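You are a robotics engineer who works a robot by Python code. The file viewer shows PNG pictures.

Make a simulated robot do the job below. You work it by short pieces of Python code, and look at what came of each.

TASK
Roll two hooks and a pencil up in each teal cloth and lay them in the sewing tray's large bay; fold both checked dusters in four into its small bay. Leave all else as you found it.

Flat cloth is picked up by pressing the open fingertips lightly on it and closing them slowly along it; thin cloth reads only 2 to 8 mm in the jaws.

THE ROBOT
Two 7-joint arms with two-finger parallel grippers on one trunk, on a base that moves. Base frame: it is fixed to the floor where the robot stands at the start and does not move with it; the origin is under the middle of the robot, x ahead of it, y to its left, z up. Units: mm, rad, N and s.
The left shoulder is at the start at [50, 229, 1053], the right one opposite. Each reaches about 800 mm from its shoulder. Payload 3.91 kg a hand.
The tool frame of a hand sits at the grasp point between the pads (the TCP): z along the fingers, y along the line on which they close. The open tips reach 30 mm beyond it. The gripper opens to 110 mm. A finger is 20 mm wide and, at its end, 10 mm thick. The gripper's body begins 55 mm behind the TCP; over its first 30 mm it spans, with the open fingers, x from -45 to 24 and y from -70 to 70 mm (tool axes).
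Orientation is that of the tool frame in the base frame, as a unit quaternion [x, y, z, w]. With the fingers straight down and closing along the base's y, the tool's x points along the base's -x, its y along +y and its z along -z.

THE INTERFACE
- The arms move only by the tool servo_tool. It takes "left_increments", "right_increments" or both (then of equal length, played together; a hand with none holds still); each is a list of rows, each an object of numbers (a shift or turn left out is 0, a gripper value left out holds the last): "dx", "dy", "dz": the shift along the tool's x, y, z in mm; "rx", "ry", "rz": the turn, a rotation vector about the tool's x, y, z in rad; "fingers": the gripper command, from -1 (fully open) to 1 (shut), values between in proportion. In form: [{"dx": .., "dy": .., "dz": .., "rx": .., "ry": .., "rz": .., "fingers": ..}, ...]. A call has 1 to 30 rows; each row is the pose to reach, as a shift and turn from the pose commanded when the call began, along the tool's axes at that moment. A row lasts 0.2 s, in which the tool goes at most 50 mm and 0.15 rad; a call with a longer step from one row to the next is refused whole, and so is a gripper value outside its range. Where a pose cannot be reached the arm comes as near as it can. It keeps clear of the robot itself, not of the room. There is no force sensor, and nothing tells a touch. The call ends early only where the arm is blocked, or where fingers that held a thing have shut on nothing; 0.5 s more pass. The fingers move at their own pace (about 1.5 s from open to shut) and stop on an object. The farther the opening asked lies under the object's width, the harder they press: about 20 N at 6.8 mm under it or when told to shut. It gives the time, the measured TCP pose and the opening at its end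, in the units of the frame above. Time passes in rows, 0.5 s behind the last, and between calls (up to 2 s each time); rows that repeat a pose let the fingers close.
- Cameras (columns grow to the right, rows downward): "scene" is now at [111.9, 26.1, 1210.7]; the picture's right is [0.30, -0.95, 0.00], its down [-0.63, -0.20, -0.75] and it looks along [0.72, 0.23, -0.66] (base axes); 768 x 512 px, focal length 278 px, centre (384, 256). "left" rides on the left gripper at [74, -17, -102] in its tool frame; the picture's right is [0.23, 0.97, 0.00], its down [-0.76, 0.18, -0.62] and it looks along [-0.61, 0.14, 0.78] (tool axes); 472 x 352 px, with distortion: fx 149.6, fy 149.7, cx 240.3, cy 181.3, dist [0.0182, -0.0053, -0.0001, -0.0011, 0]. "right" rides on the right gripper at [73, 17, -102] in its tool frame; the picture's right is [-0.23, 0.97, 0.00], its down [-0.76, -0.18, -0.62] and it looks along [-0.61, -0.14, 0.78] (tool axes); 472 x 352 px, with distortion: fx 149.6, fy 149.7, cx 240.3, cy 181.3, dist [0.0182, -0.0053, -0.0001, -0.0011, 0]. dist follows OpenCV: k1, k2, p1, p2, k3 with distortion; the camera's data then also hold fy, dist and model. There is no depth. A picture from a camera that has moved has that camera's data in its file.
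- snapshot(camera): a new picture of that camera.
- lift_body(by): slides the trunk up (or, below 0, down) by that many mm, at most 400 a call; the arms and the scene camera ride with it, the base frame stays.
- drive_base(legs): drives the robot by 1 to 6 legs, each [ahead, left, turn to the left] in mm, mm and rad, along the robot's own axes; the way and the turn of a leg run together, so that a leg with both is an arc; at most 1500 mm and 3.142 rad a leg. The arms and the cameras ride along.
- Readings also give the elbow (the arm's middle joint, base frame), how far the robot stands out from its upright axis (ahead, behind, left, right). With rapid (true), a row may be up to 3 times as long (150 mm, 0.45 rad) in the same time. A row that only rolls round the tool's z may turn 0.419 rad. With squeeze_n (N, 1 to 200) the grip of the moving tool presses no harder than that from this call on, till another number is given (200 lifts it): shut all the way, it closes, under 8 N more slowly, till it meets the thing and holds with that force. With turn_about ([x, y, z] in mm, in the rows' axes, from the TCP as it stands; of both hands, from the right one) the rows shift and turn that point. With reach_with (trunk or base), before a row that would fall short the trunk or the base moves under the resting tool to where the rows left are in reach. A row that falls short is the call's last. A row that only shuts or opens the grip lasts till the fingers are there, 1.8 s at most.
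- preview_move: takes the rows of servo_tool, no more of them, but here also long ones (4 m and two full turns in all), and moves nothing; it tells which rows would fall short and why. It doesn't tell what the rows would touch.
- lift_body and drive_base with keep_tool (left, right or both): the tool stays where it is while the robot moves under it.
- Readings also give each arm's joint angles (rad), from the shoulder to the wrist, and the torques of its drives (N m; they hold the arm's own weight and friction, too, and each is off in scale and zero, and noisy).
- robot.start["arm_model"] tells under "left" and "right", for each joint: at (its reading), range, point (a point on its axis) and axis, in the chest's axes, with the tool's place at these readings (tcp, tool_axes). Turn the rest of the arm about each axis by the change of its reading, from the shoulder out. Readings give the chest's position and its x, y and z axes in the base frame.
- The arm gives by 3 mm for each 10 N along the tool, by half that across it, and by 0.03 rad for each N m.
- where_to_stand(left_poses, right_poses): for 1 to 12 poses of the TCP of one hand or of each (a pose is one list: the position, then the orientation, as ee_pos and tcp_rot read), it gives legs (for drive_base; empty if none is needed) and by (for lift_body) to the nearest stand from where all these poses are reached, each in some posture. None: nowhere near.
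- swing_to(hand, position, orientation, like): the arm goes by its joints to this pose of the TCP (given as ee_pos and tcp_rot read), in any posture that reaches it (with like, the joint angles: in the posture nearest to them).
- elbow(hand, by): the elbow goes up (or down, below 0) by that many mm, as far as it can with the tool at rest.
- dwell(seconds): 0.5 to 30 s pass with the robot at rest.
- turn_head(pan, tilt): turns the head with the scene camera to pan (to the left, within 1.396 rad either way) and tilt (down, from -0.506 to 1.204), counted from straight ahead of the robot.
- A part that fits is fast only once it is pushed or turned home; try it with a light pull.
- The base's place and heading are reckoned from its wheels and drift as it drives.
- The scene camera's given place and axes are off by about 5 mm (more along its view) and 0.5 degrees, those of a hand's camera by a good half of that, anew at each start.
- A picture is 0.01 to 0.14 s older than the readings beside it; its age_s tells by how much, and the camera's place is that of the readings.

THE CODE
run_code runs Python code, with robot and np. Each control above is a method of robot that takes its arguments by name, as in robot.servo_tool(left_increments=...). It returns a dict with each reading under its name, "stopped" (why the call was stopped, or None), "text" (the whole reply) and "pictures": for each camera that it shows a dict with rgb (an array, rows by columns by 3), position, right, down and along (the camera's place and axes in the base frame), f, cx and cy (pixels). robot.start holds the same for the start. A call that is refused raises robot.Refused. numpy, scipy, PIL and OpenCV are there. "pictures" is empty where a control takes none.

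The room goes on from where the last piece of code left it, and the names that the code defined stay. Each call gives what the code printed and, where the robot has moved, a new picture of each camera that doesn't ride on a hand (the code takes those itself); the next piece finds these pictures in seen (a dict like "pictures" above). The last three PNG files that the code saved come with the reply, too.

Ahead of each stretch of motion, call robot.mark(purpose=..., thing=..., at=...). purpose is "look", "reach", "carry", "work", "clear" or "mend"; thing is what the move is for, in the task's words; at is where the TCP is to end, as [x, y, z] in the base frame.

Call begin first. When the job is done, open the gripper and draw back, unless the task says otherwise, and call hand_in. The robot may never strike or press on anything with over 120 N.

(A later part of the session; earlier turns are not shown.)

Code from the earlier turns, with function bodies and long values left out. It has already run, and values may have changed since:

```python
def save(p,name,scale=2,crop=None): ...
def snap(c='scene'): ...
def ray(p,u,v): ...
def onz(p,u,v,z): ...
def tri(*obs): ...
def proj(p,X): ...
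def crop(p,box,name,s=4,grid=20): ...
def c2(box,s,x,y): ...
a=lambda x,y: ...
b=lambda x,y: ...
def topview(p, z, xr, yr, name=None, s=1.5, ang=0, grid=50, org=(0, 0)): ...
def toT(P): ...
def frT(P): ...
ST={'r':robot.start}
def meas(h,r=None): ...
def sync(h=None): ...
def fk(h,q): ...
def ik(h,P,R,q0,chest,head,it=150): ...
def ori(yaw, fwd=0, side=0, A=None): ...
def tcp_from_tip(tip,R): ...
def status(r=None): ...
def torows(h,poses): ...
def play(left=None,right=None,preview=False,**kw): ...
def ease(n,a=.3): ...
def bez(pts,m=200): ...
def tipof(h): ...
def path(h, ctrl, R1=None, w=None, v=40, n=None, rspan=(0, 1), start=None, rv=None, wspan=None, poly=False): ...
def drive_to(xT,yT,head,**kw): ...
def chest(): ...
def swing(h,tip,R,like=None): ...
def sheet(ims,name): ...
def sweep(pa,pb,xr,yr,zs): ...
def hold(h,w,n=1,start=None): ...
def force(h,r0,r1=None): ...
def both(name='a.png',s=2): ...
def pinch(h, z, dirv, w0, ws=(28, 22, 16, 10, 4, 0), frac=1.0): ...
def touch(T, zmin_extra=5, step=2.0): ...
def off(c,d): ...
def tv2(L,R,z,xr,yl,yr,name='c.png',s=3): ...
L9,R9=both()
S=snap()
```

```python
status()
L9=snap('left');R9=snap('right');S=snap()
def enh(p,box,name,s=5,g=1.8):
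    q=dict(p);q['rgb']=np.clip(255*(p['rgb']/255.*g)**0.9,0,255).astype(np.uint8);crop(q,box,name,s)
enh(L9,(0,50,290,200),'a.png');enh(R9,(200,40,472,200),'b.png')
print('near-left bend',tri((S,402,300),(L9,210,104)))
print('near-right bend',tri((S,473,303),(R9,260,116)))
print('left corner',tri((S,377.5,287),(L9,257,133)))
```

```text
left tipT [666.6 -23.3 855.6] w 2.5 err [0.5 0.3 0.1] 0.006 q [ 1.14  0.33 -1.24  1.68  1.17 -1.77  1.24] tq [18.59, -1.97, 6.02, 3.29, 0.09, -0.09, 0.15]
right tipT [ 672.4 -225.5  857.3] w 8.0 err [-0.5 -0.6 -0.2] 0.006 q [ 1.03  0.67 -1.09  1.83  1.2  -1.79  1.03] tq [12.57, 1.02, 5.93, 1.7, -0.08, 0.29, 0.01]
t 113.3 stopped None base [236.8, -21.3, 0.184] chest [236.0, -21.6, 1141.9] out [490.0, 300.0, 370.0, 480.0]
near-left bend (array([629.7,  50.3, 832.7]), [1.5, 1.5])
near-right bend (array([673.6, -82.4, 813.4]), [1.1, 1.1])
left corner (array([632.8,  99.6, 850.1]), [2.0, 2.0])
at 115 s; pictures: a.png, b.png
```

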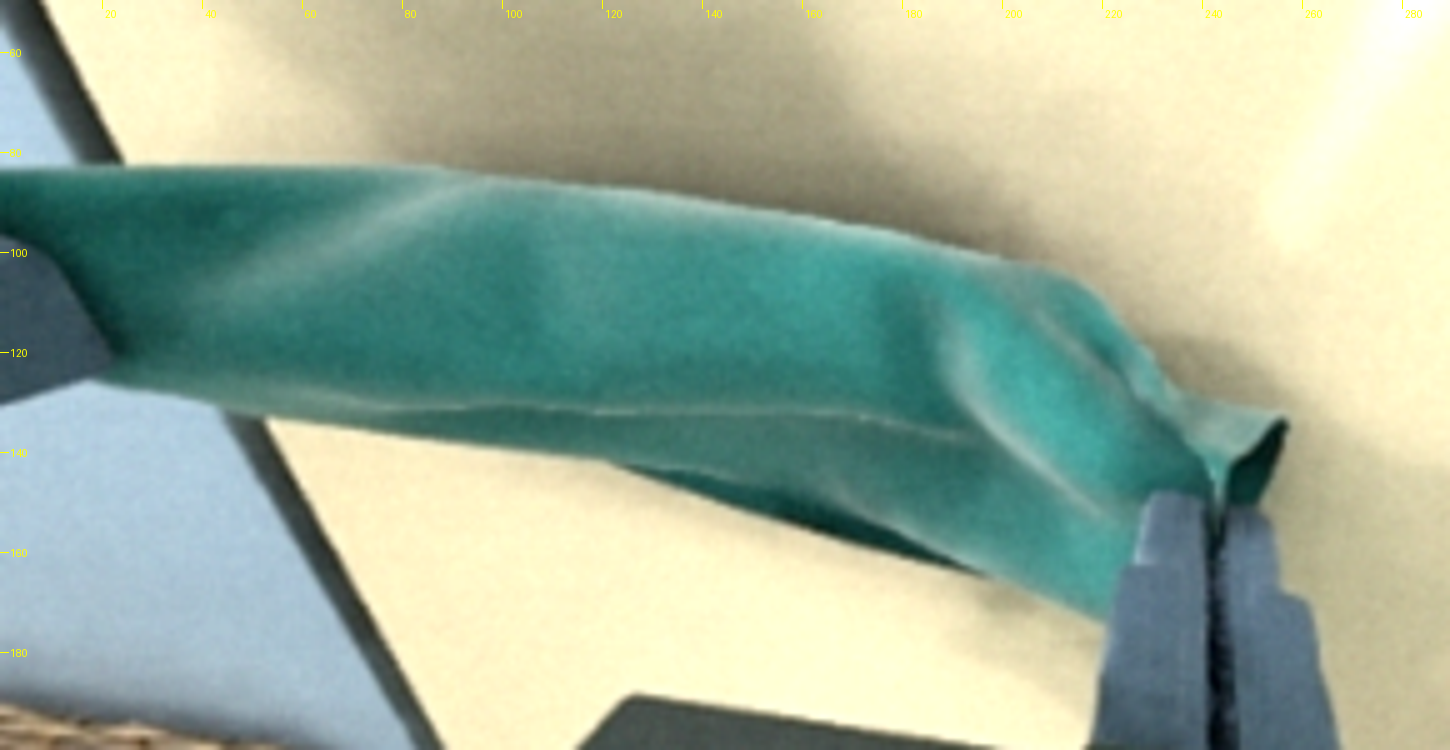

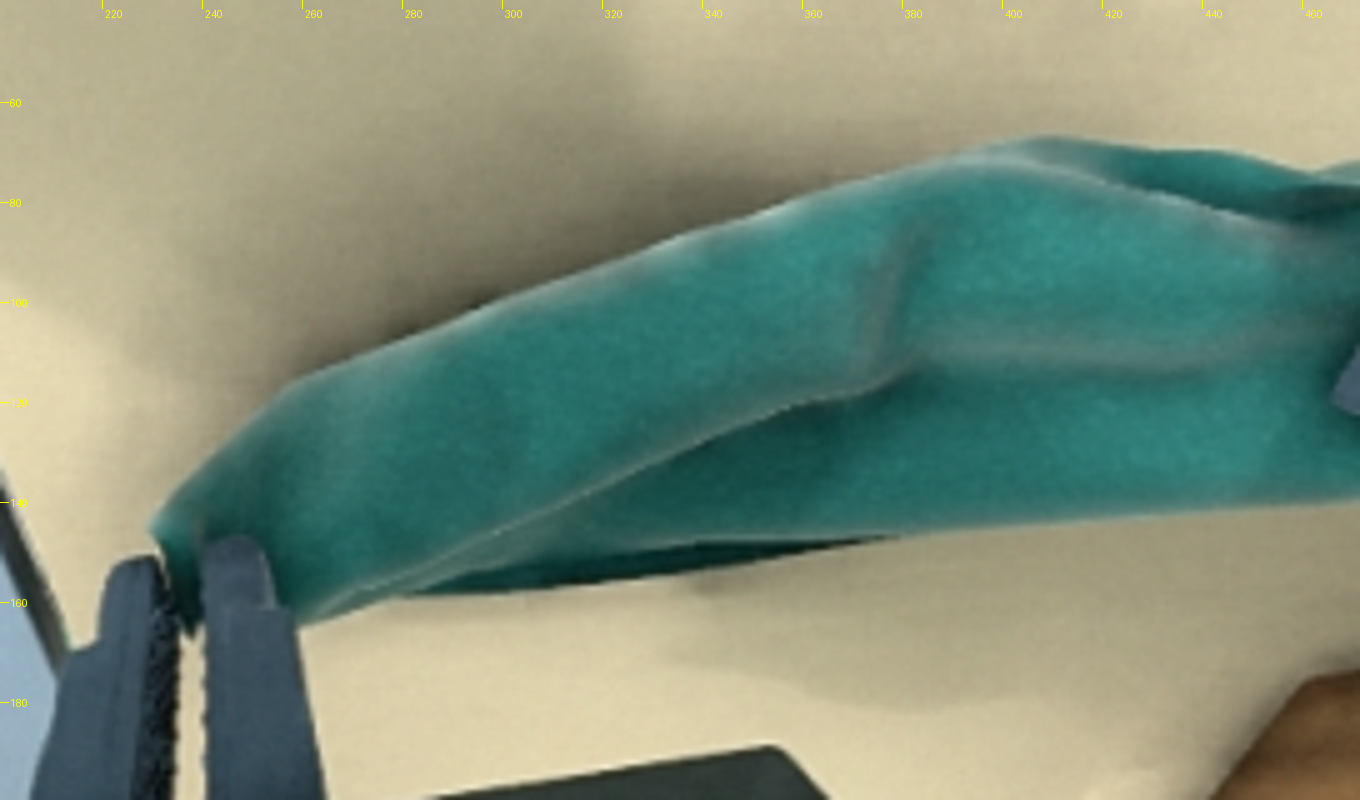

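```python
robot.mark(purpose='work',thing='teal cloth roll',at=frT([735,-22,815]).round().tolist())
dR=tipof('right')-tipof('left')
c=[(662,-23,900),(690,-23,885),(715,-23,835)]
pl=path('left',c,v=18);pr=path('right',off(c,dR),n=len(pl));play(left=pl,right=pr);status()
L9,R9=both();S=snap();crop(S,(340,200,540,330),'c.png',6)
```

```text
left tipT [715.3 -22.8 834.4] w 2.5 err [ 0.2  0.3 -0.6] 0.004 q [ 1.19  0.28 -1.31  1.44  1.19 -1.66  1.09] tq [20.4, -1.85, 5.59, 2.97, -0.03, 0.17, 0.09]
right tipT [ 722.  -224.9  836.7] w 8.0 err [ 0.1 -0.5 -0.3] 0.006 q [ 1.11  0.6  -1.18  1.59  1.2  -1.69  0.91] tq [13.72, 0.61, 6.14, 2.13, -0.15, 0.36, 0.11]
t 116.3 stopped None base [236.8, -21.3, 0.184] chest [236.0, -21.6, 1141.8] out [540.0, 300.0, 360.0, 460.0]
at 116 s; pictures: scene, a.png, c.png
```

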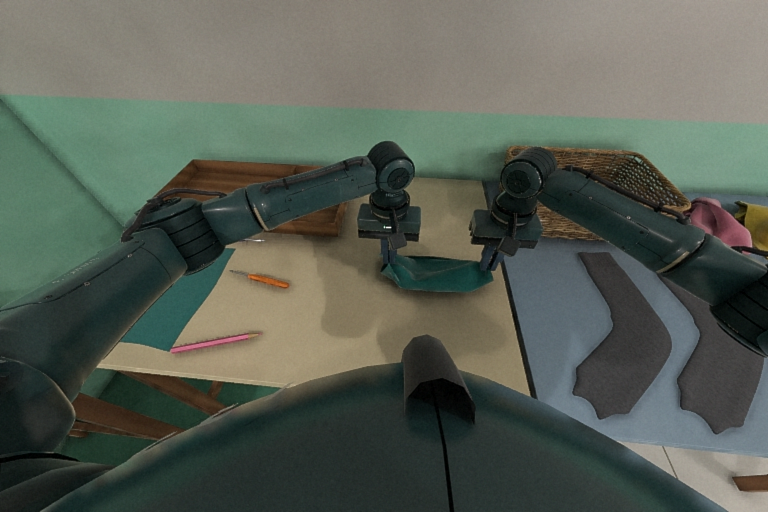

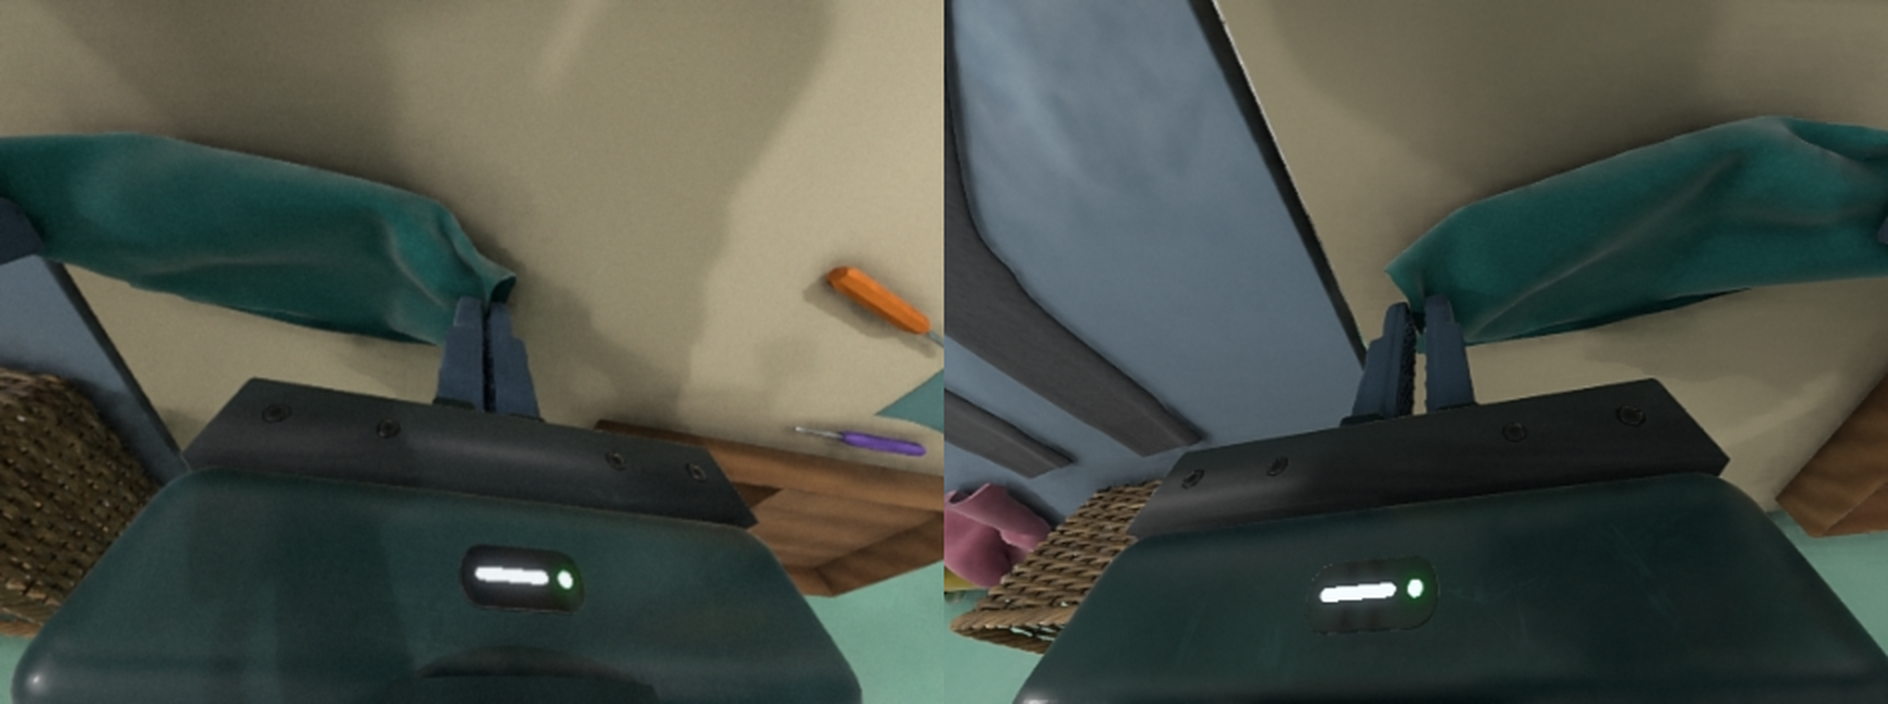

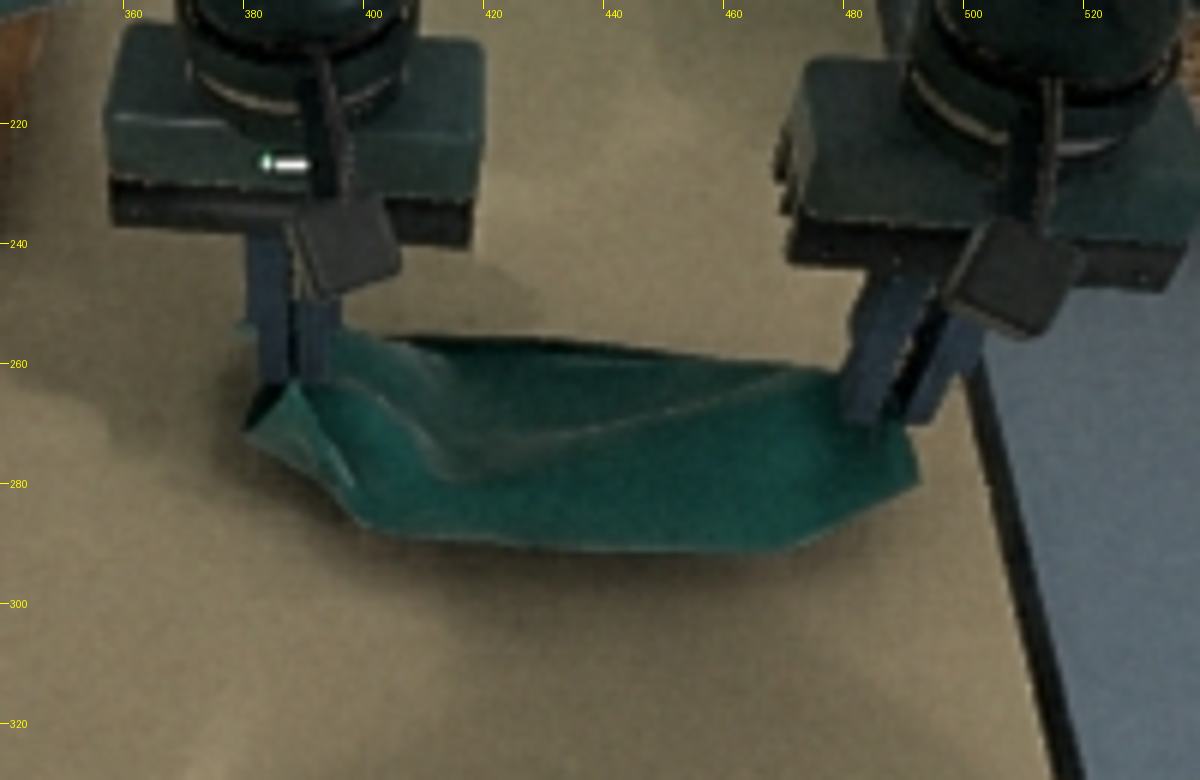

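```python
robot.mark(purpose='mend',thing='teal cloth roll',at=frT([735,-22,815]).round().tolist())
pl=path('left',[(728,-22,810),(733,-20,786)],n=5);pr=path('right',[(735,-225,812),(740,-227,788)],n=5)
pl+=path('left',[(733,-12,786)],w=20,n=2,start=pl[-1]);pr+=path('right',[(740,-233,788)],w=22,n=2,start=pr[-1])
play(left=pl,right=pr)
pl=path('left',[(733,-8,850),(740,-25,850)],ori(90),w=36,wspan=(.4,1),rspan=(.3,1));pr=path('right',[(740,-236,852),(746,-225,852)],ori(-90),w=36,wspan=(.4,1),rspan=(.3,1),n=len(pl))
play(left=pl,right=pr);status()
L9,R9=both();S=snap();crop(S,(340,200,540,330),'b.png',6);tv2(L9,R9,788,(620,840),(-160,50),(-300,-90))
```

```text
left tipT [740.1 -25.3 850.3] w 34.0 err [ 0.2 -0.2  0.3] 0.004 q [ 1.32  0.25 -1.42  1.32  1.32 -1.59 -0.53] tq [20.49, -1.18, 5.67, 2.04, -0.03, 0.04, 0.17]
right tipT [ 746.2 -225.   851.8] w 36.2 err [ 0.2  0.2 -0.2] 0.006 q [ 1.25  0.58 -1.32  1.49  1.3  -1.62 -0.69] tq [14.77, -0.18, 6.5, 1.92, -0.12, 0.27, 0.14]
t 122.8 stopped None base [236.8, -21.3, 0.184] chest [236.1, -21.9, 1142.2] out [570.0, 300.0, 350.0, 450.0]
at 123 s; pictures: scene, a.png, b.png, c.png
```

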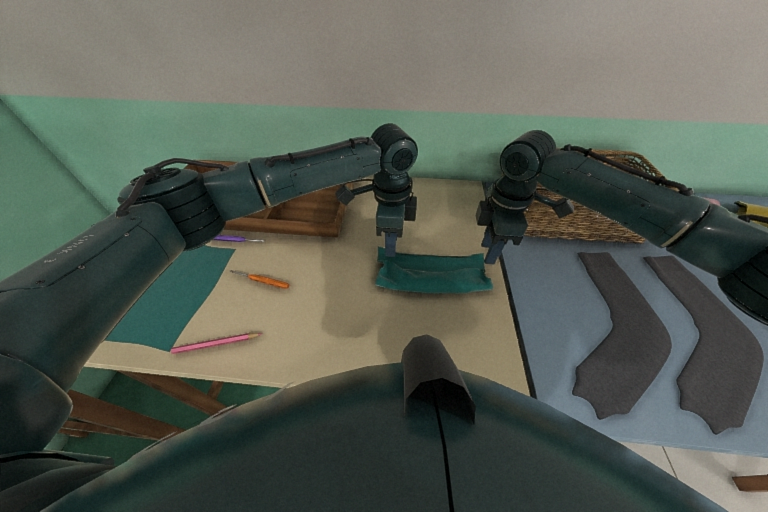

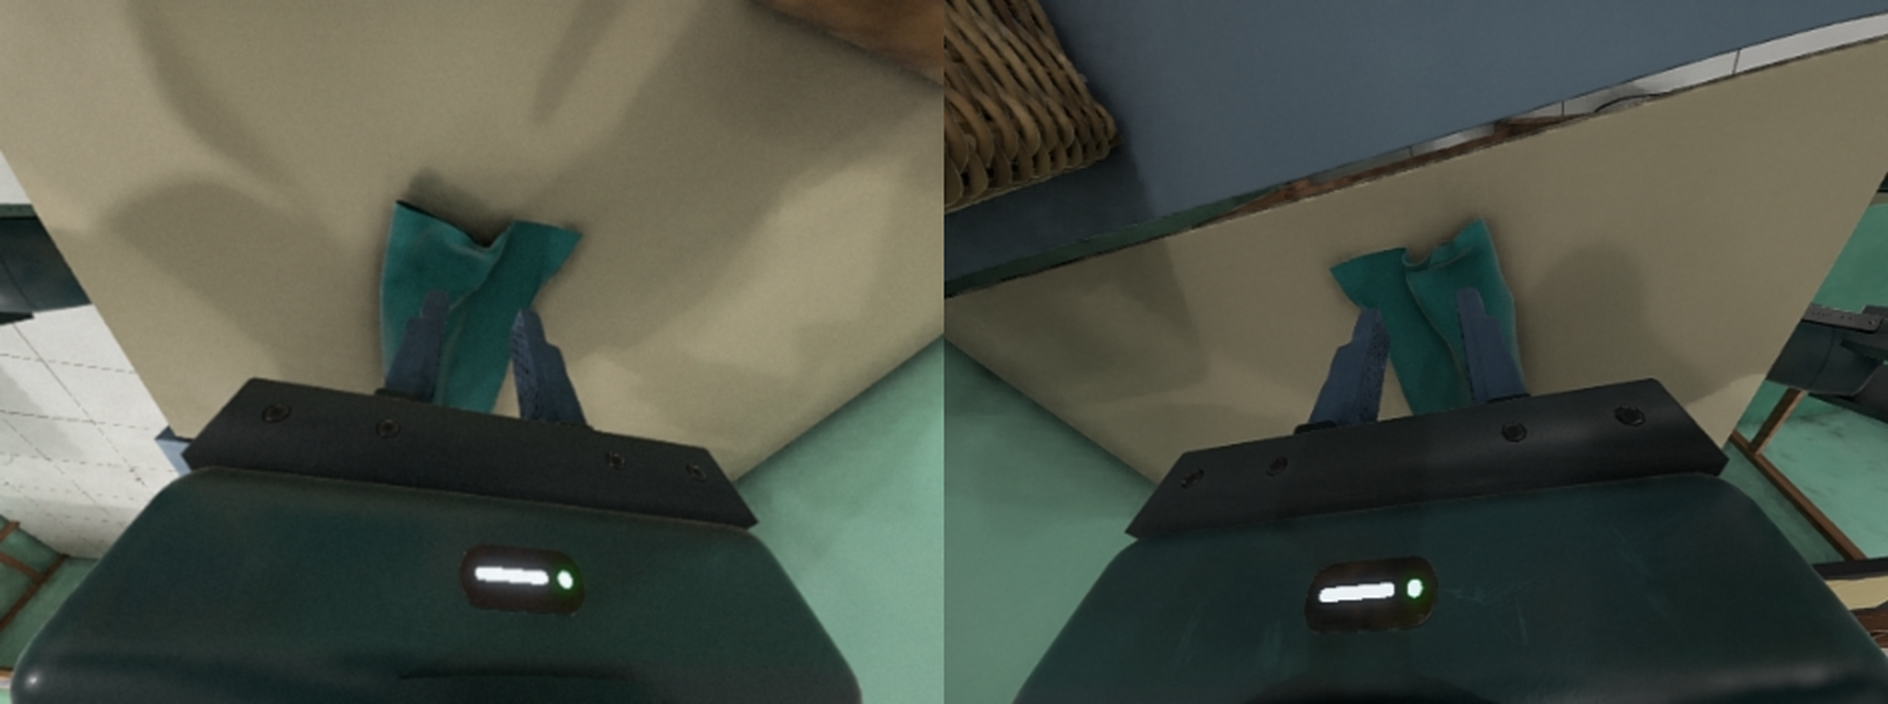

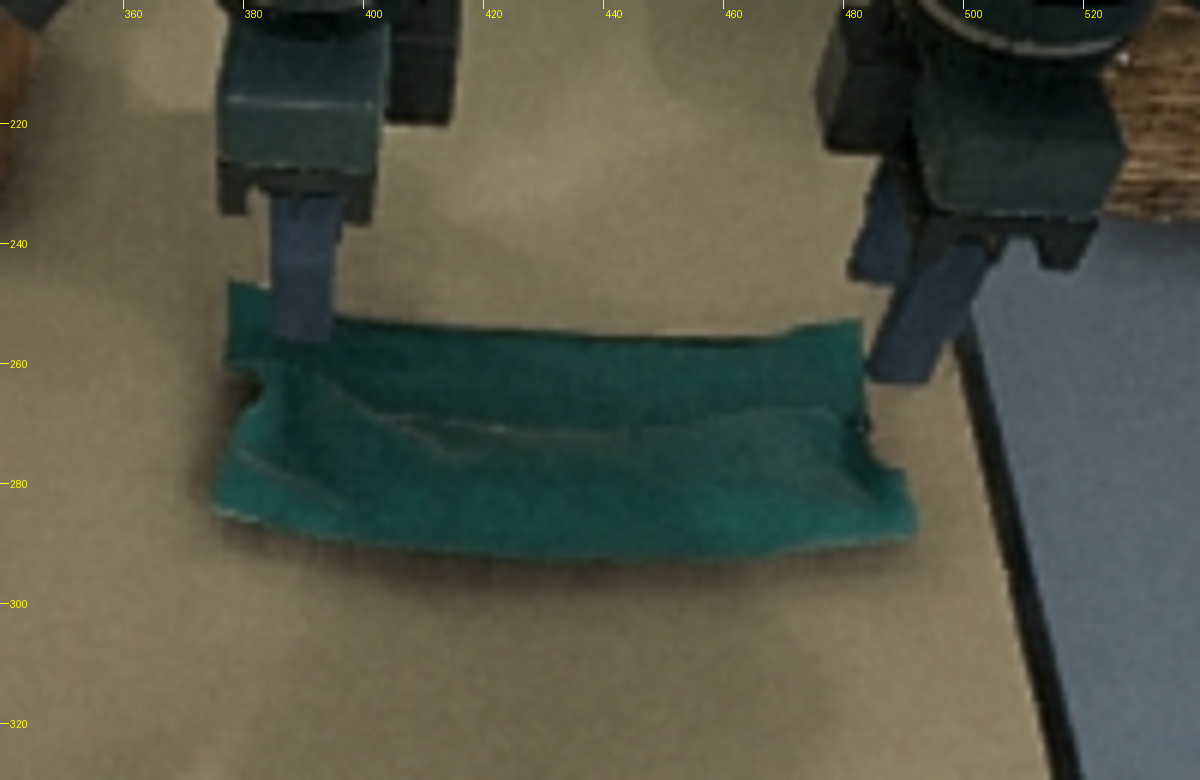

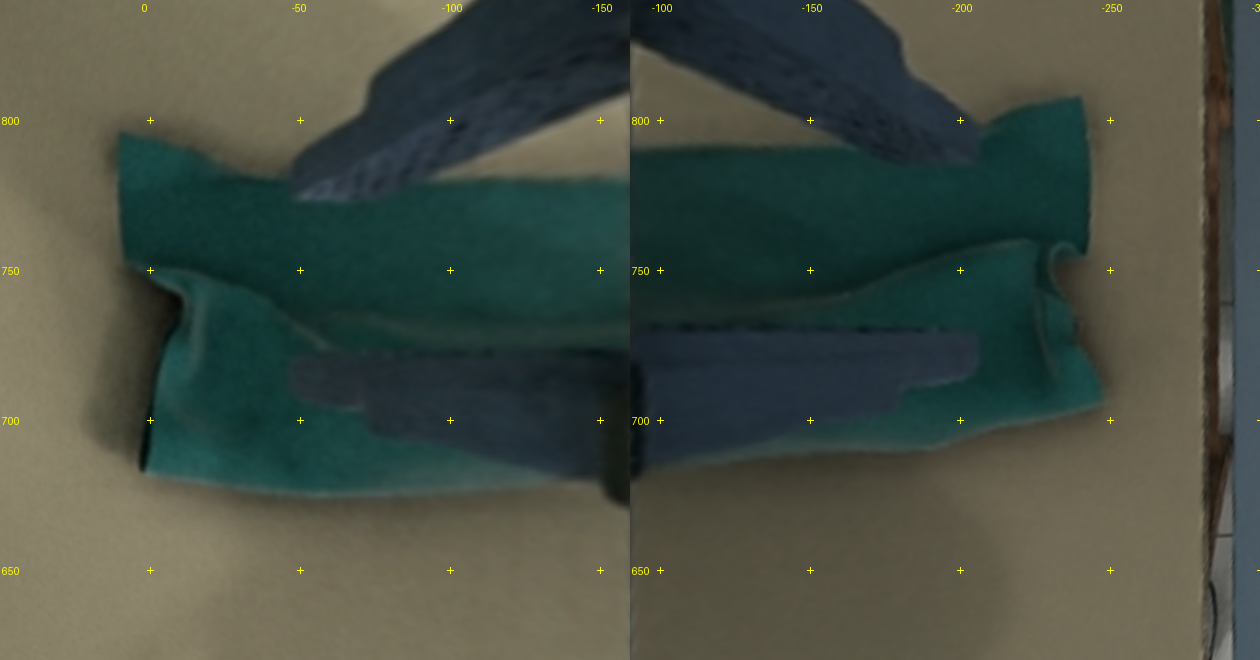

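```python
robot.mark(purpose='mend',thing='teal cloth',at=frT([560,-50,815]).round().tolist())
pl=path('left',[(776,-48,840),(776,-48,800)],w=36,n=4);pr=path('right',[(785,-192,842),(785,-192,802)],w=36,n=4);play(left=pl,right=pr);status()
L9,R9=both();tv2(L9,R9,783,(660,840),(-140,50),(-290,-100))
```

```text
left tipT [776.7 -48.2 800.4] w 34.0 err [ 0.6 -0.2  0.4] 0.003 q [ 1.27  0.08 -1.45  0.98  1.26 -1.48 -0.68] tq [21.38, -0.98, 4.57, 2.57, -0.09, 0.09, 0.09]
right tipT [ 784.9 -192.4  801.5] w 36.2 err [-0.1 -0.3 -0.5] 0.004 q [ 1.21  0.38 -1.35  1.18  1.23 -1.52 -0.79] tq [16.18, -0.14, 5.55, 1.99, -0.12, 0.37, 0.11]
t 124.1 stopped None base [236.8, -21.3, 0.184] chest [236.1, -21.9, 1142.2] out [610.0, 300.0, 300.0, 400.0]
at 124 s; pictures: scene, a.png, c.png
```

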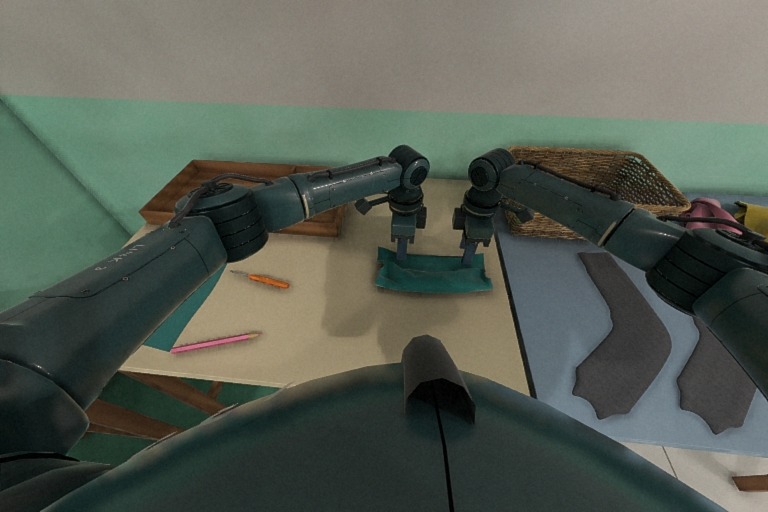

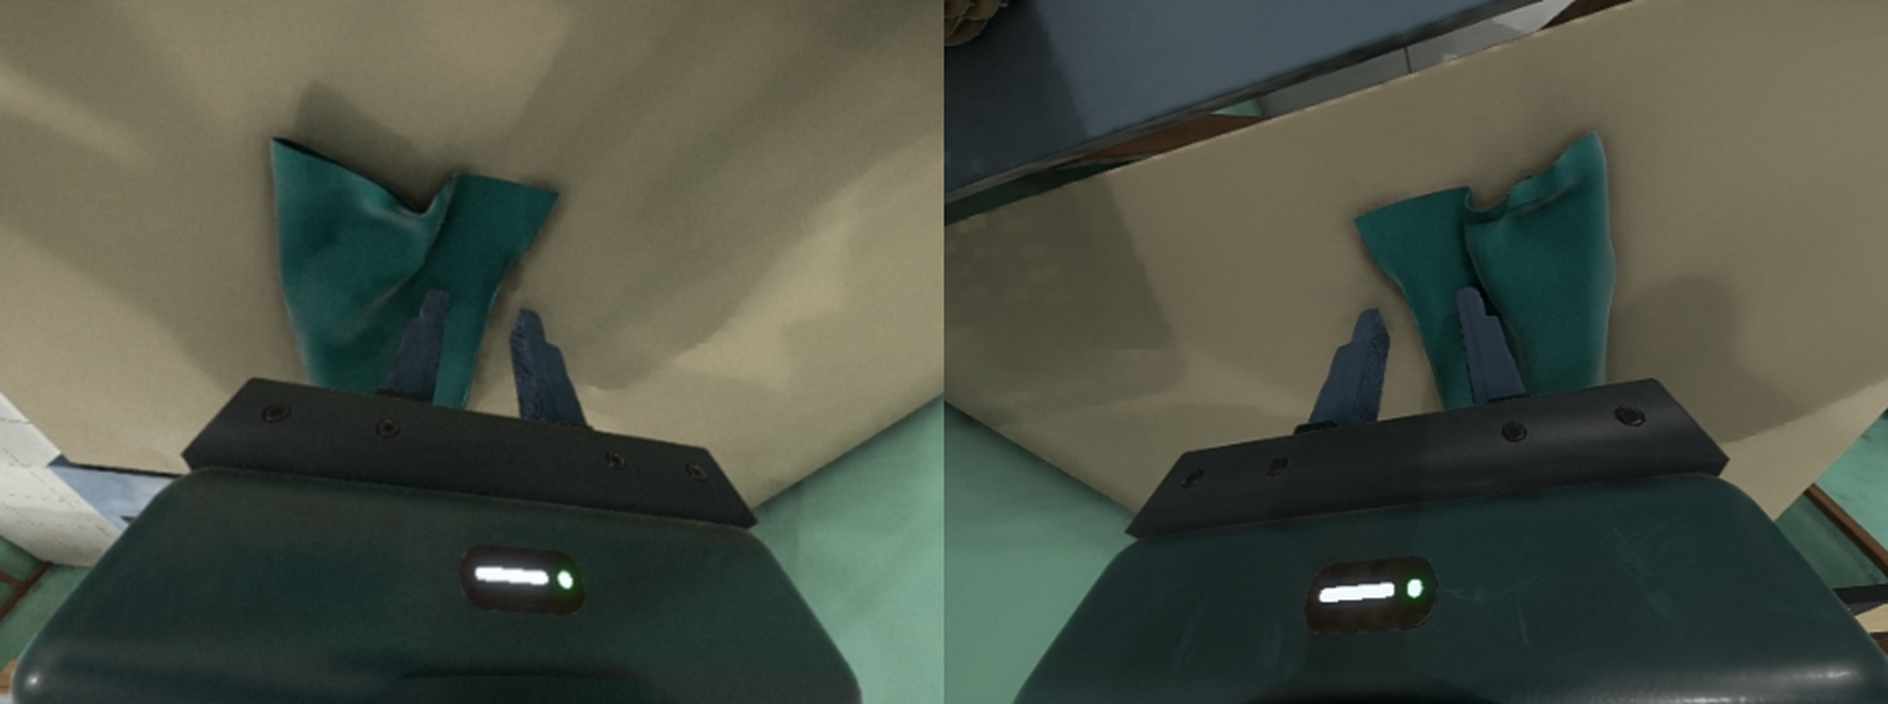

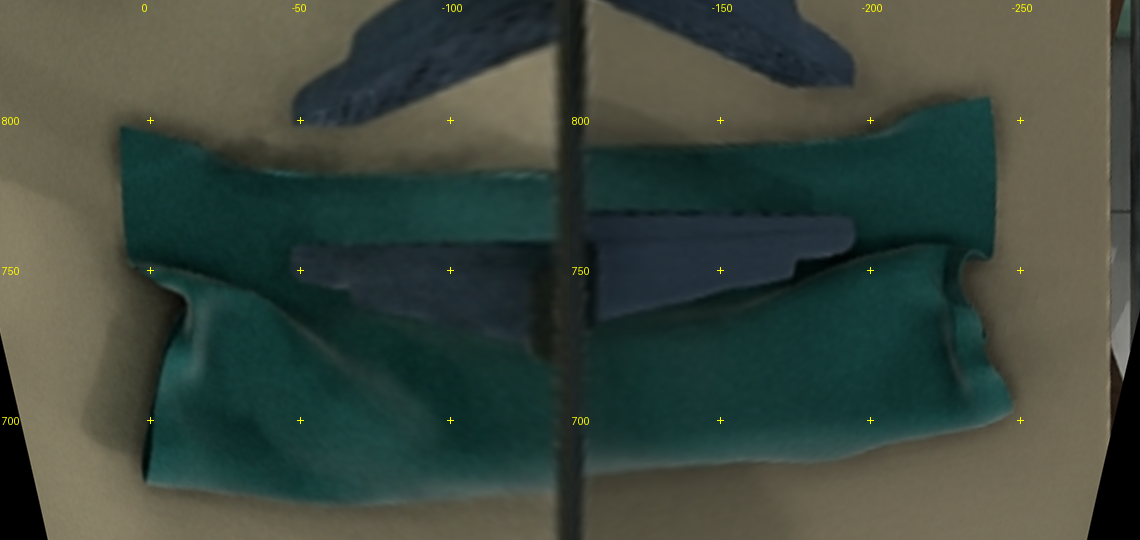

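```python
touch({'left':(783,-48,778),'right':(791,-192,780)})
play(left=pinch('left',tipof('left')[2],(-1,0,0),36,ws=(29,22,15,8,0)),right=pinch('right',tipof('right')[2],(-1,0,0),36,ws=(29,22,15,8,0)));status()
if min(ST['r']['left_grip_width'],ST['r']['right_grip_width'])>1:
    dR=np.array([7,-146,2.])
    c=[(755,-48,850),(690,-48,900),(600,-48,855),(560,-48,800)]
    pl=path('left',c,ori(90,8),v=28);pr=path('right',off(c,dR),ori(-90,8),n=len(pl));play(left=pl,right=pr);status()
L9,R9=both();S=snap();crop(S,(340,220,540,350),'b.png',6)
```

```text
left z 780.1 e 2.1 F [ 0.4 -0.3 -5.3]
right z 782.3 e 2.3 F [ 0.6  0.7 -4.1]
left tipT [767.6 -48.6 779.9] w 2.2 err [ 1.  -0.4  1.9] 0.009 q [ 1.23  0.09 -1.46  1.    1.24 -1.45 -0.66] tq [18.47, -1.23, 3.94, 2.35, 0.05, -0.13, 0.09]
right tipT [ 775.1 -191.8  782.4] w 2.2 err [0.6 0.2 2.4] 0.003 q [ 1.17  0.4  -1.35  1.21  1.21 -1.49 -0.78] tq [12.57, 0.09, 3.92, 1.82, -0.03, 0.08, 0.08]
t 126.7 stopped None base [236.8, -21.3, 0.184] chest [235.8, -21.7, 1142.7] out [600.0, 300.0, 300.0, 400.0]
left tipT [559.7 -48.3 799.9] w 2.2 err [-0.4 -0.2 -0.1] 0.005 q [ 1.16  0.34 -1.61  2.04  1.   -1.61  0.12] tq [15.18, -1.44, 5.76, 2.89, -0.04, -0.3, 0.05]
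right tipT [ 566.8 -194.2  801.8] w 2.2 err [-0.2 -0.3 -0.2] 0.002 q [ 1.02  0.77 -1.46  2.25  0.96 -1.58 -0.11] tq [9.27, 1.31, 4.79, 2.73, -0.16, 0.19, 0.1]
t 129.7 stopped None base [236.8, -21.3, 0.184] chest [236.2, -21.7, 1142.3] out [390.0, 300.0, 360.0, 490.0]
at 130 s; pictures: scene, a.png, b.png
```

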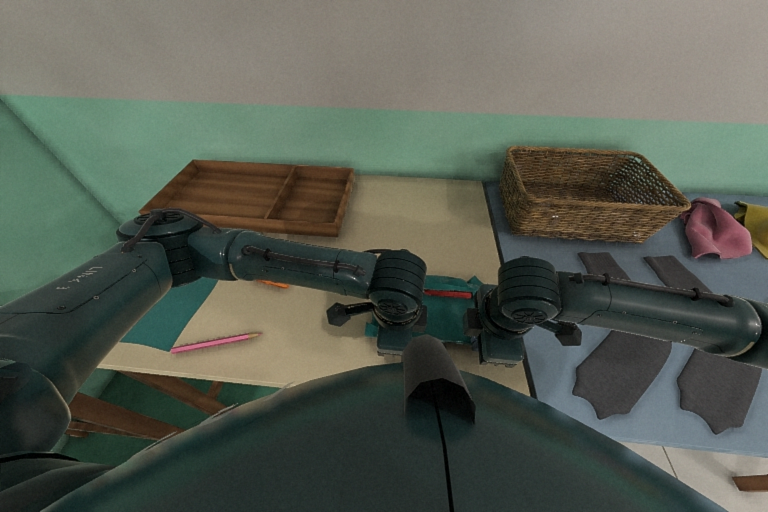

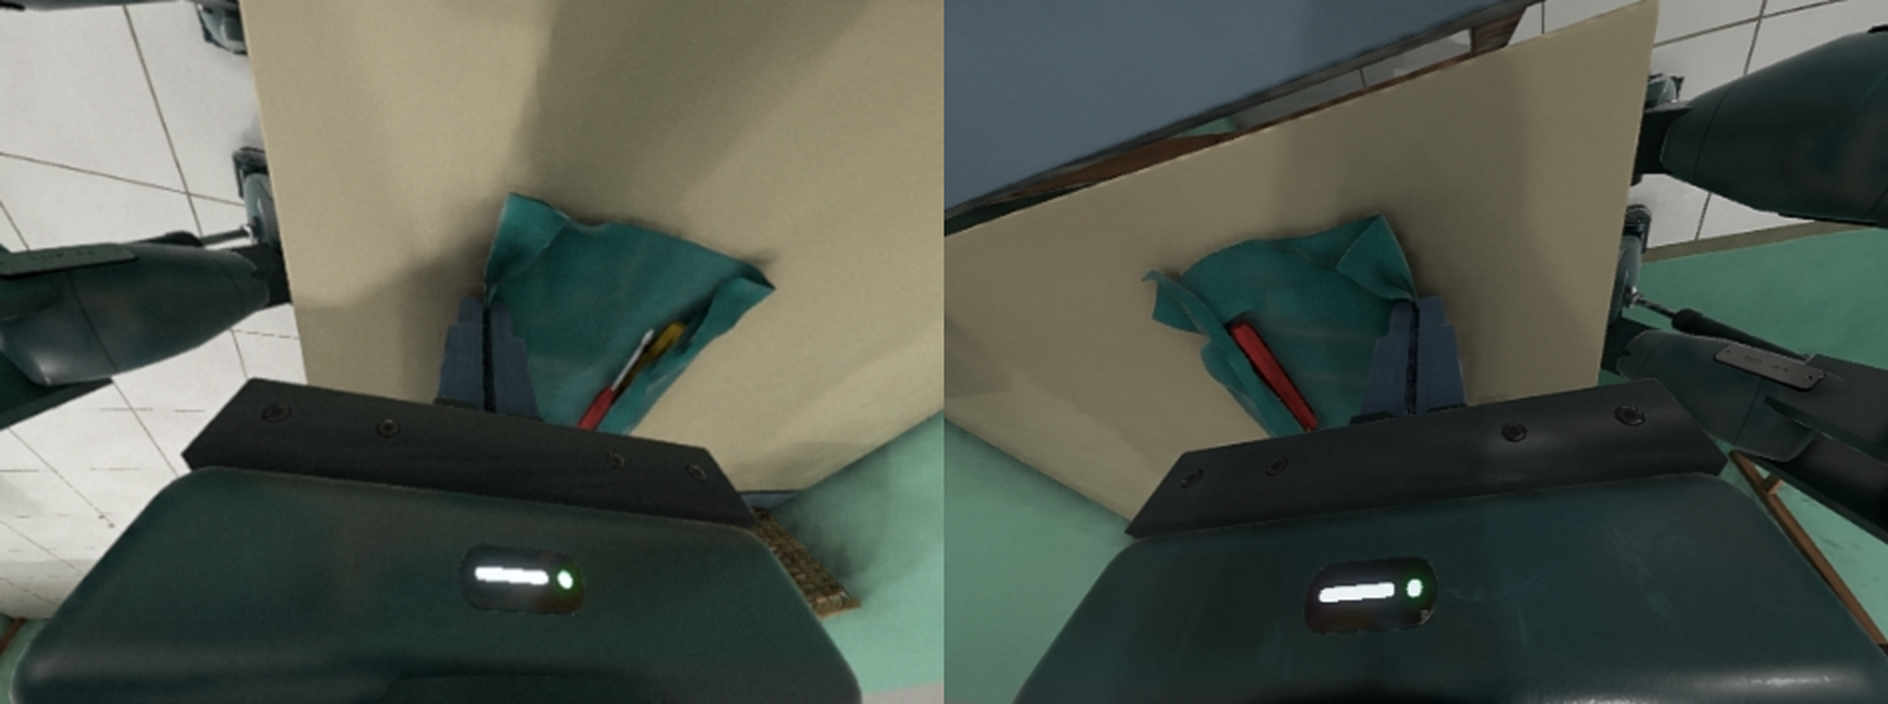

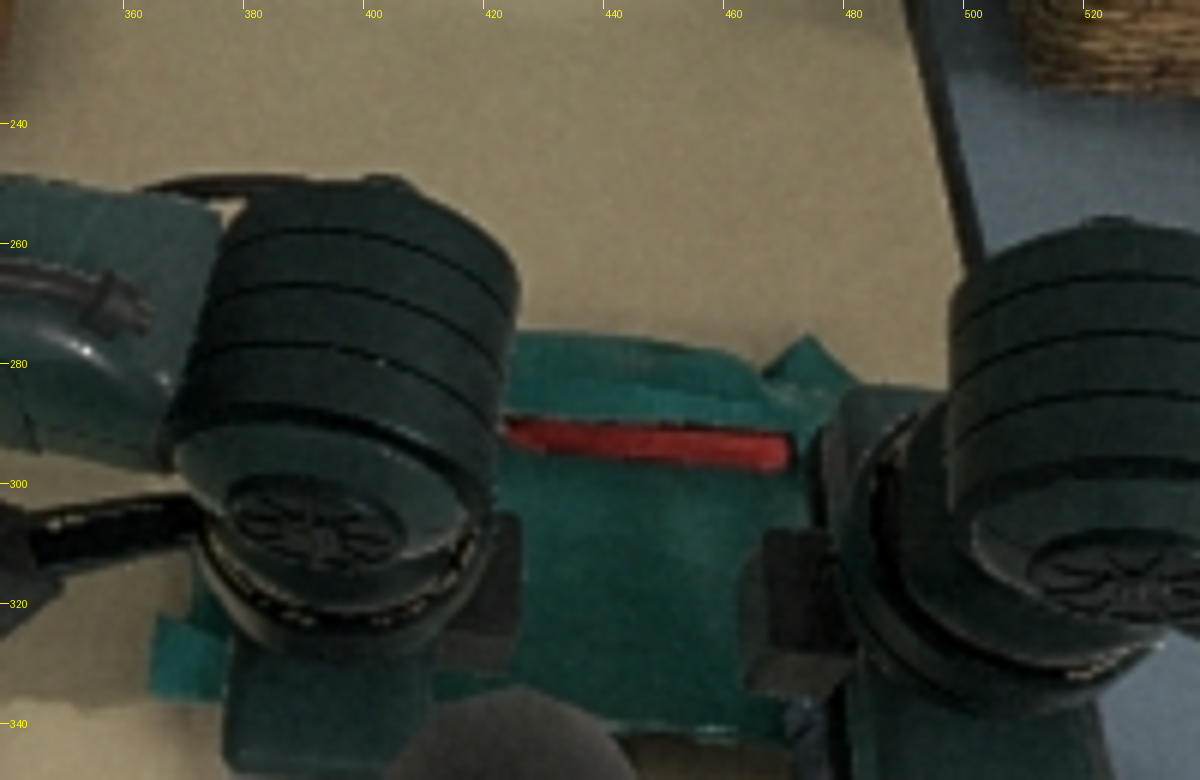

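```python
pl=path('left',[(545,-46,790),(538,-45,785)],n=3);pr=path('right',[(552,-196,792),(545,-197,787)],n=3)
pl+=path('left',[(528,-45,785)],w=22,n=2,start=pl[-1]);pr+=path('right',[(535,-197,787)],w=22,n=2,start=pr[-1])
play(left=pl,right=pr)
pl=path('left',[(515,-45,860),(660,-45,900),(680,-45,865)],ori(90),w=34,wspan=(.3,.6));pr=path('right',[(522,-197,862),(667,-205,902),(687,-205,867)],ori(-90),w=34,wspan=(.3,.6),n=len(pl))
play(left=pl,right=pr);status()
L9,R9=both();S=snap();crop(S,(340,240,540,370),'b.png',6);tv2(L9,R9,790,(490,760),(-170,40),(-290,-80))
```

```text
left tipT [680.1 -45.7 865.3] w 33.5 err [ 0.1 -0.6  0.3] 0.003 q [ 1.31  0.28 -1.41  1.57  1.32 -1.65 -0.31] tq [19.11, -0.51, 6.25, 2.08, -0.14, 0.09, 0.11]
right tipT [ 686.7 -204.8  867. ] w 34.0 err [-0.1  0.1  0. ] 0.005 q [ 1.24  0.64 -1.31  1.76  1.32 -1.67 -0.5 ] tq [13.38, 0.57, 6.33, 1.72, -0.13, 0.38, 0.11]
t 133.0 stopped None base [236.8, -21.3, 0.184] chest [236.2, -21.8, 1142.0] out [510.0, 300.0, 360.0, 470.0]
at 133 s; pictures: scene, a.png, b.png, c.png
```

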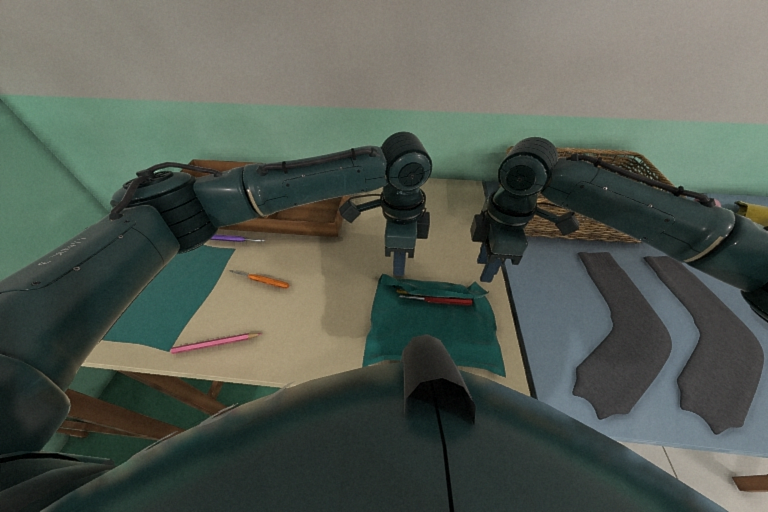

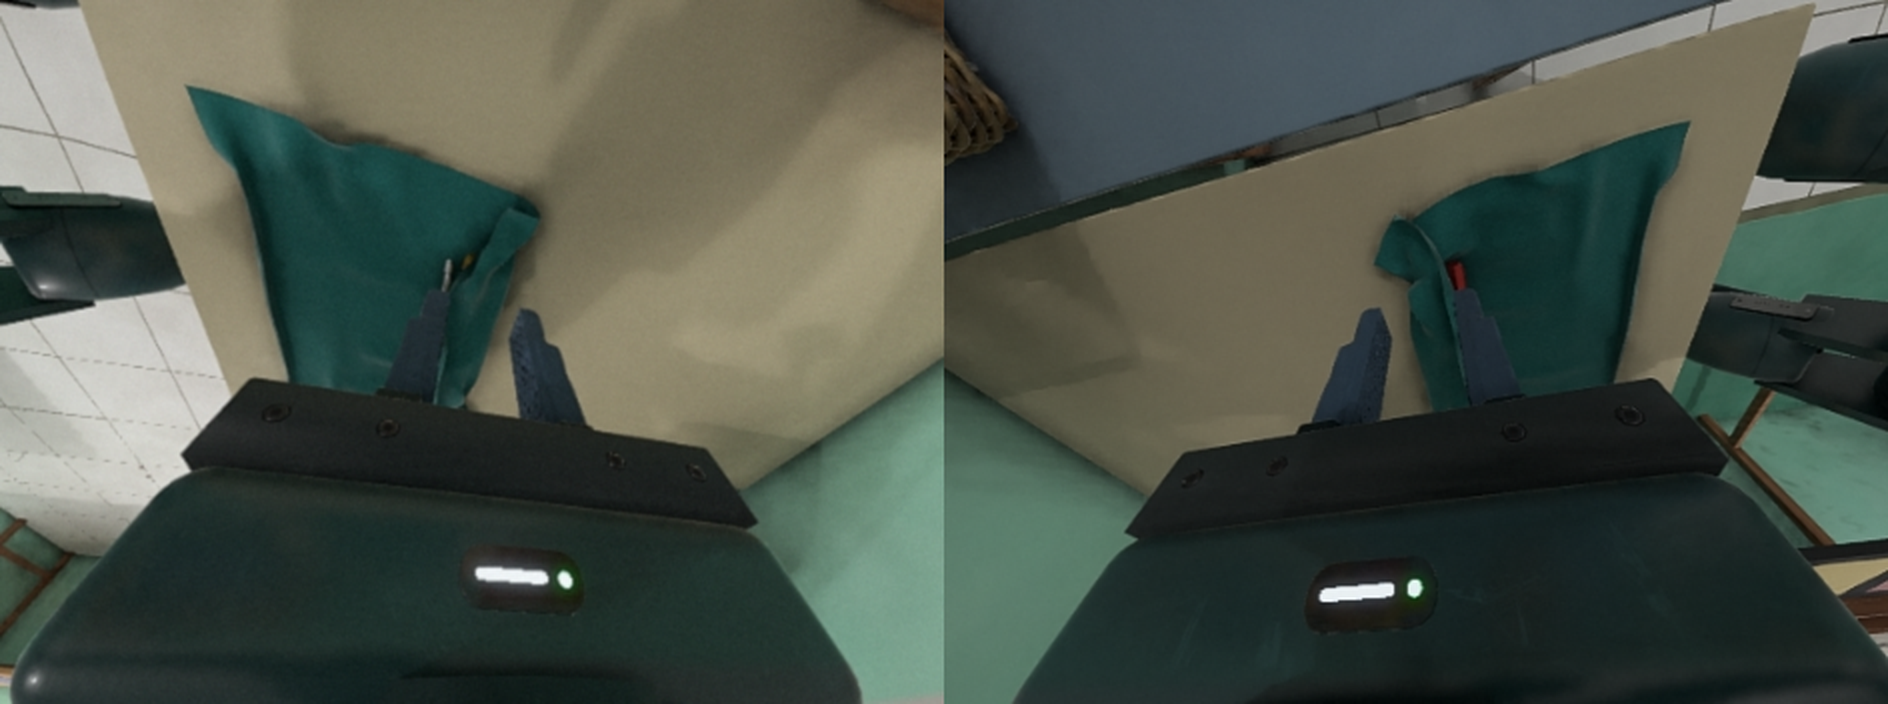

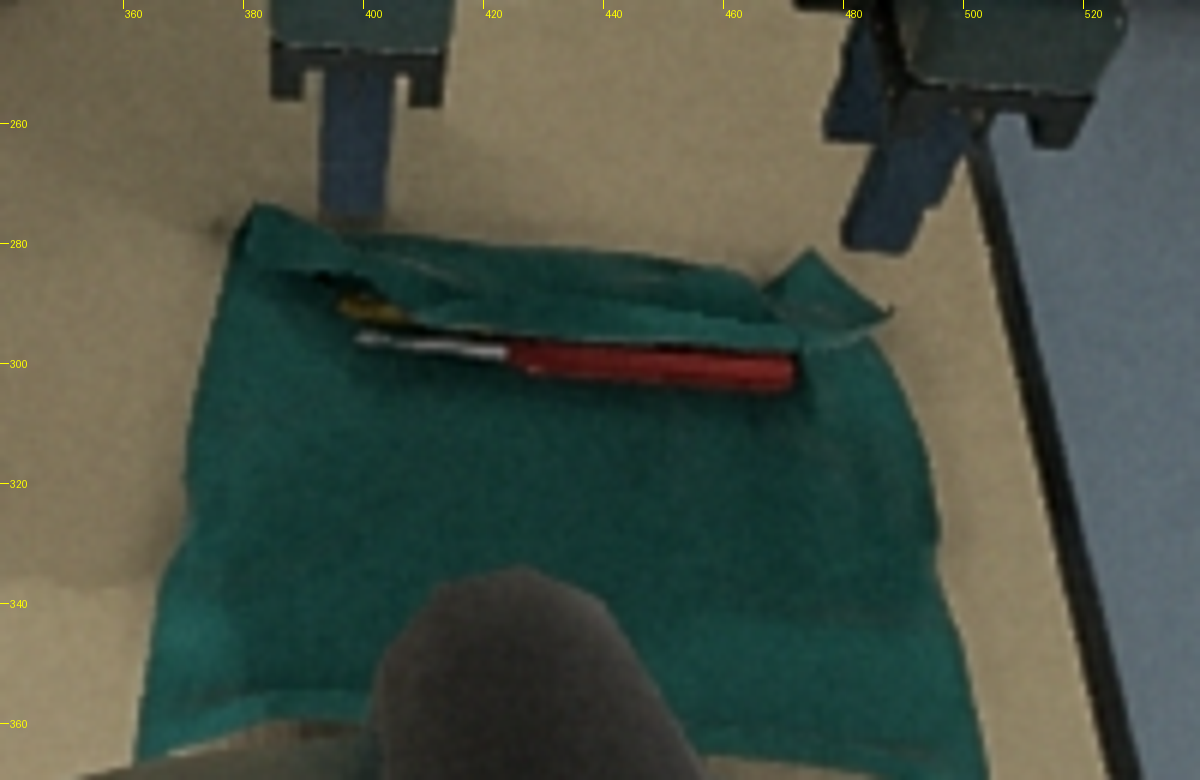

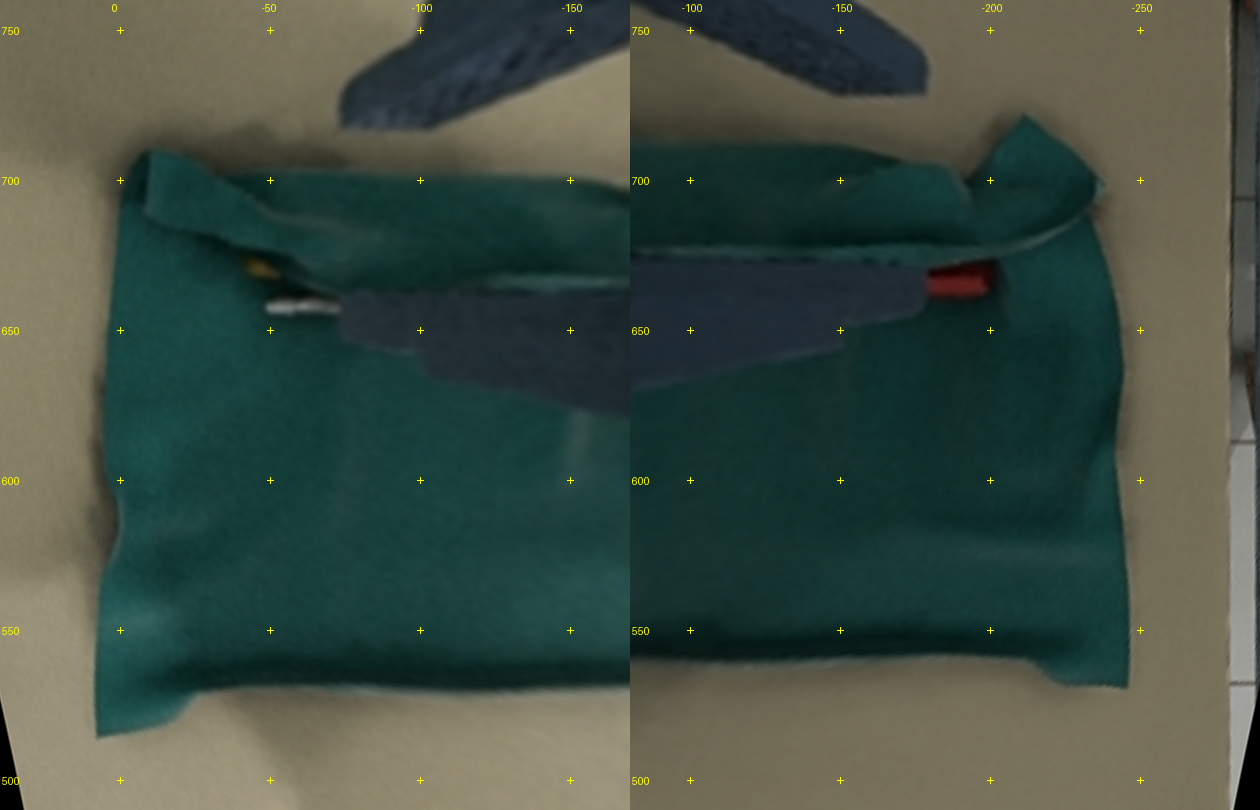

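```python
enh(L9,(190,80,290,210),'a.png',8,2.2);enh(R9,(195,80,295,210),'b.png',8,2.2);enh(S,(372,262,500,315),'c.png',11,2.0)
print(toT(tri((S,474,281),(R9,215.5,132))[0]),toT(tri((S,488,291),(R9,228,108))[0]),toT(tri((S,382,273),(L9,254,104))[0]),toT(tri((S,381,283),(L9,250,106))[0]))
```

```text
[ 719.16994296 -212.30895683  793.9       ] [ 693.69426155 -238.18094277  796.2       ] [686.42514964  -7.41916081 832.        ] [683.76704618 -10.40319936 804.        ]
at 133 s; pictures: a.png, b.png, c.png
```

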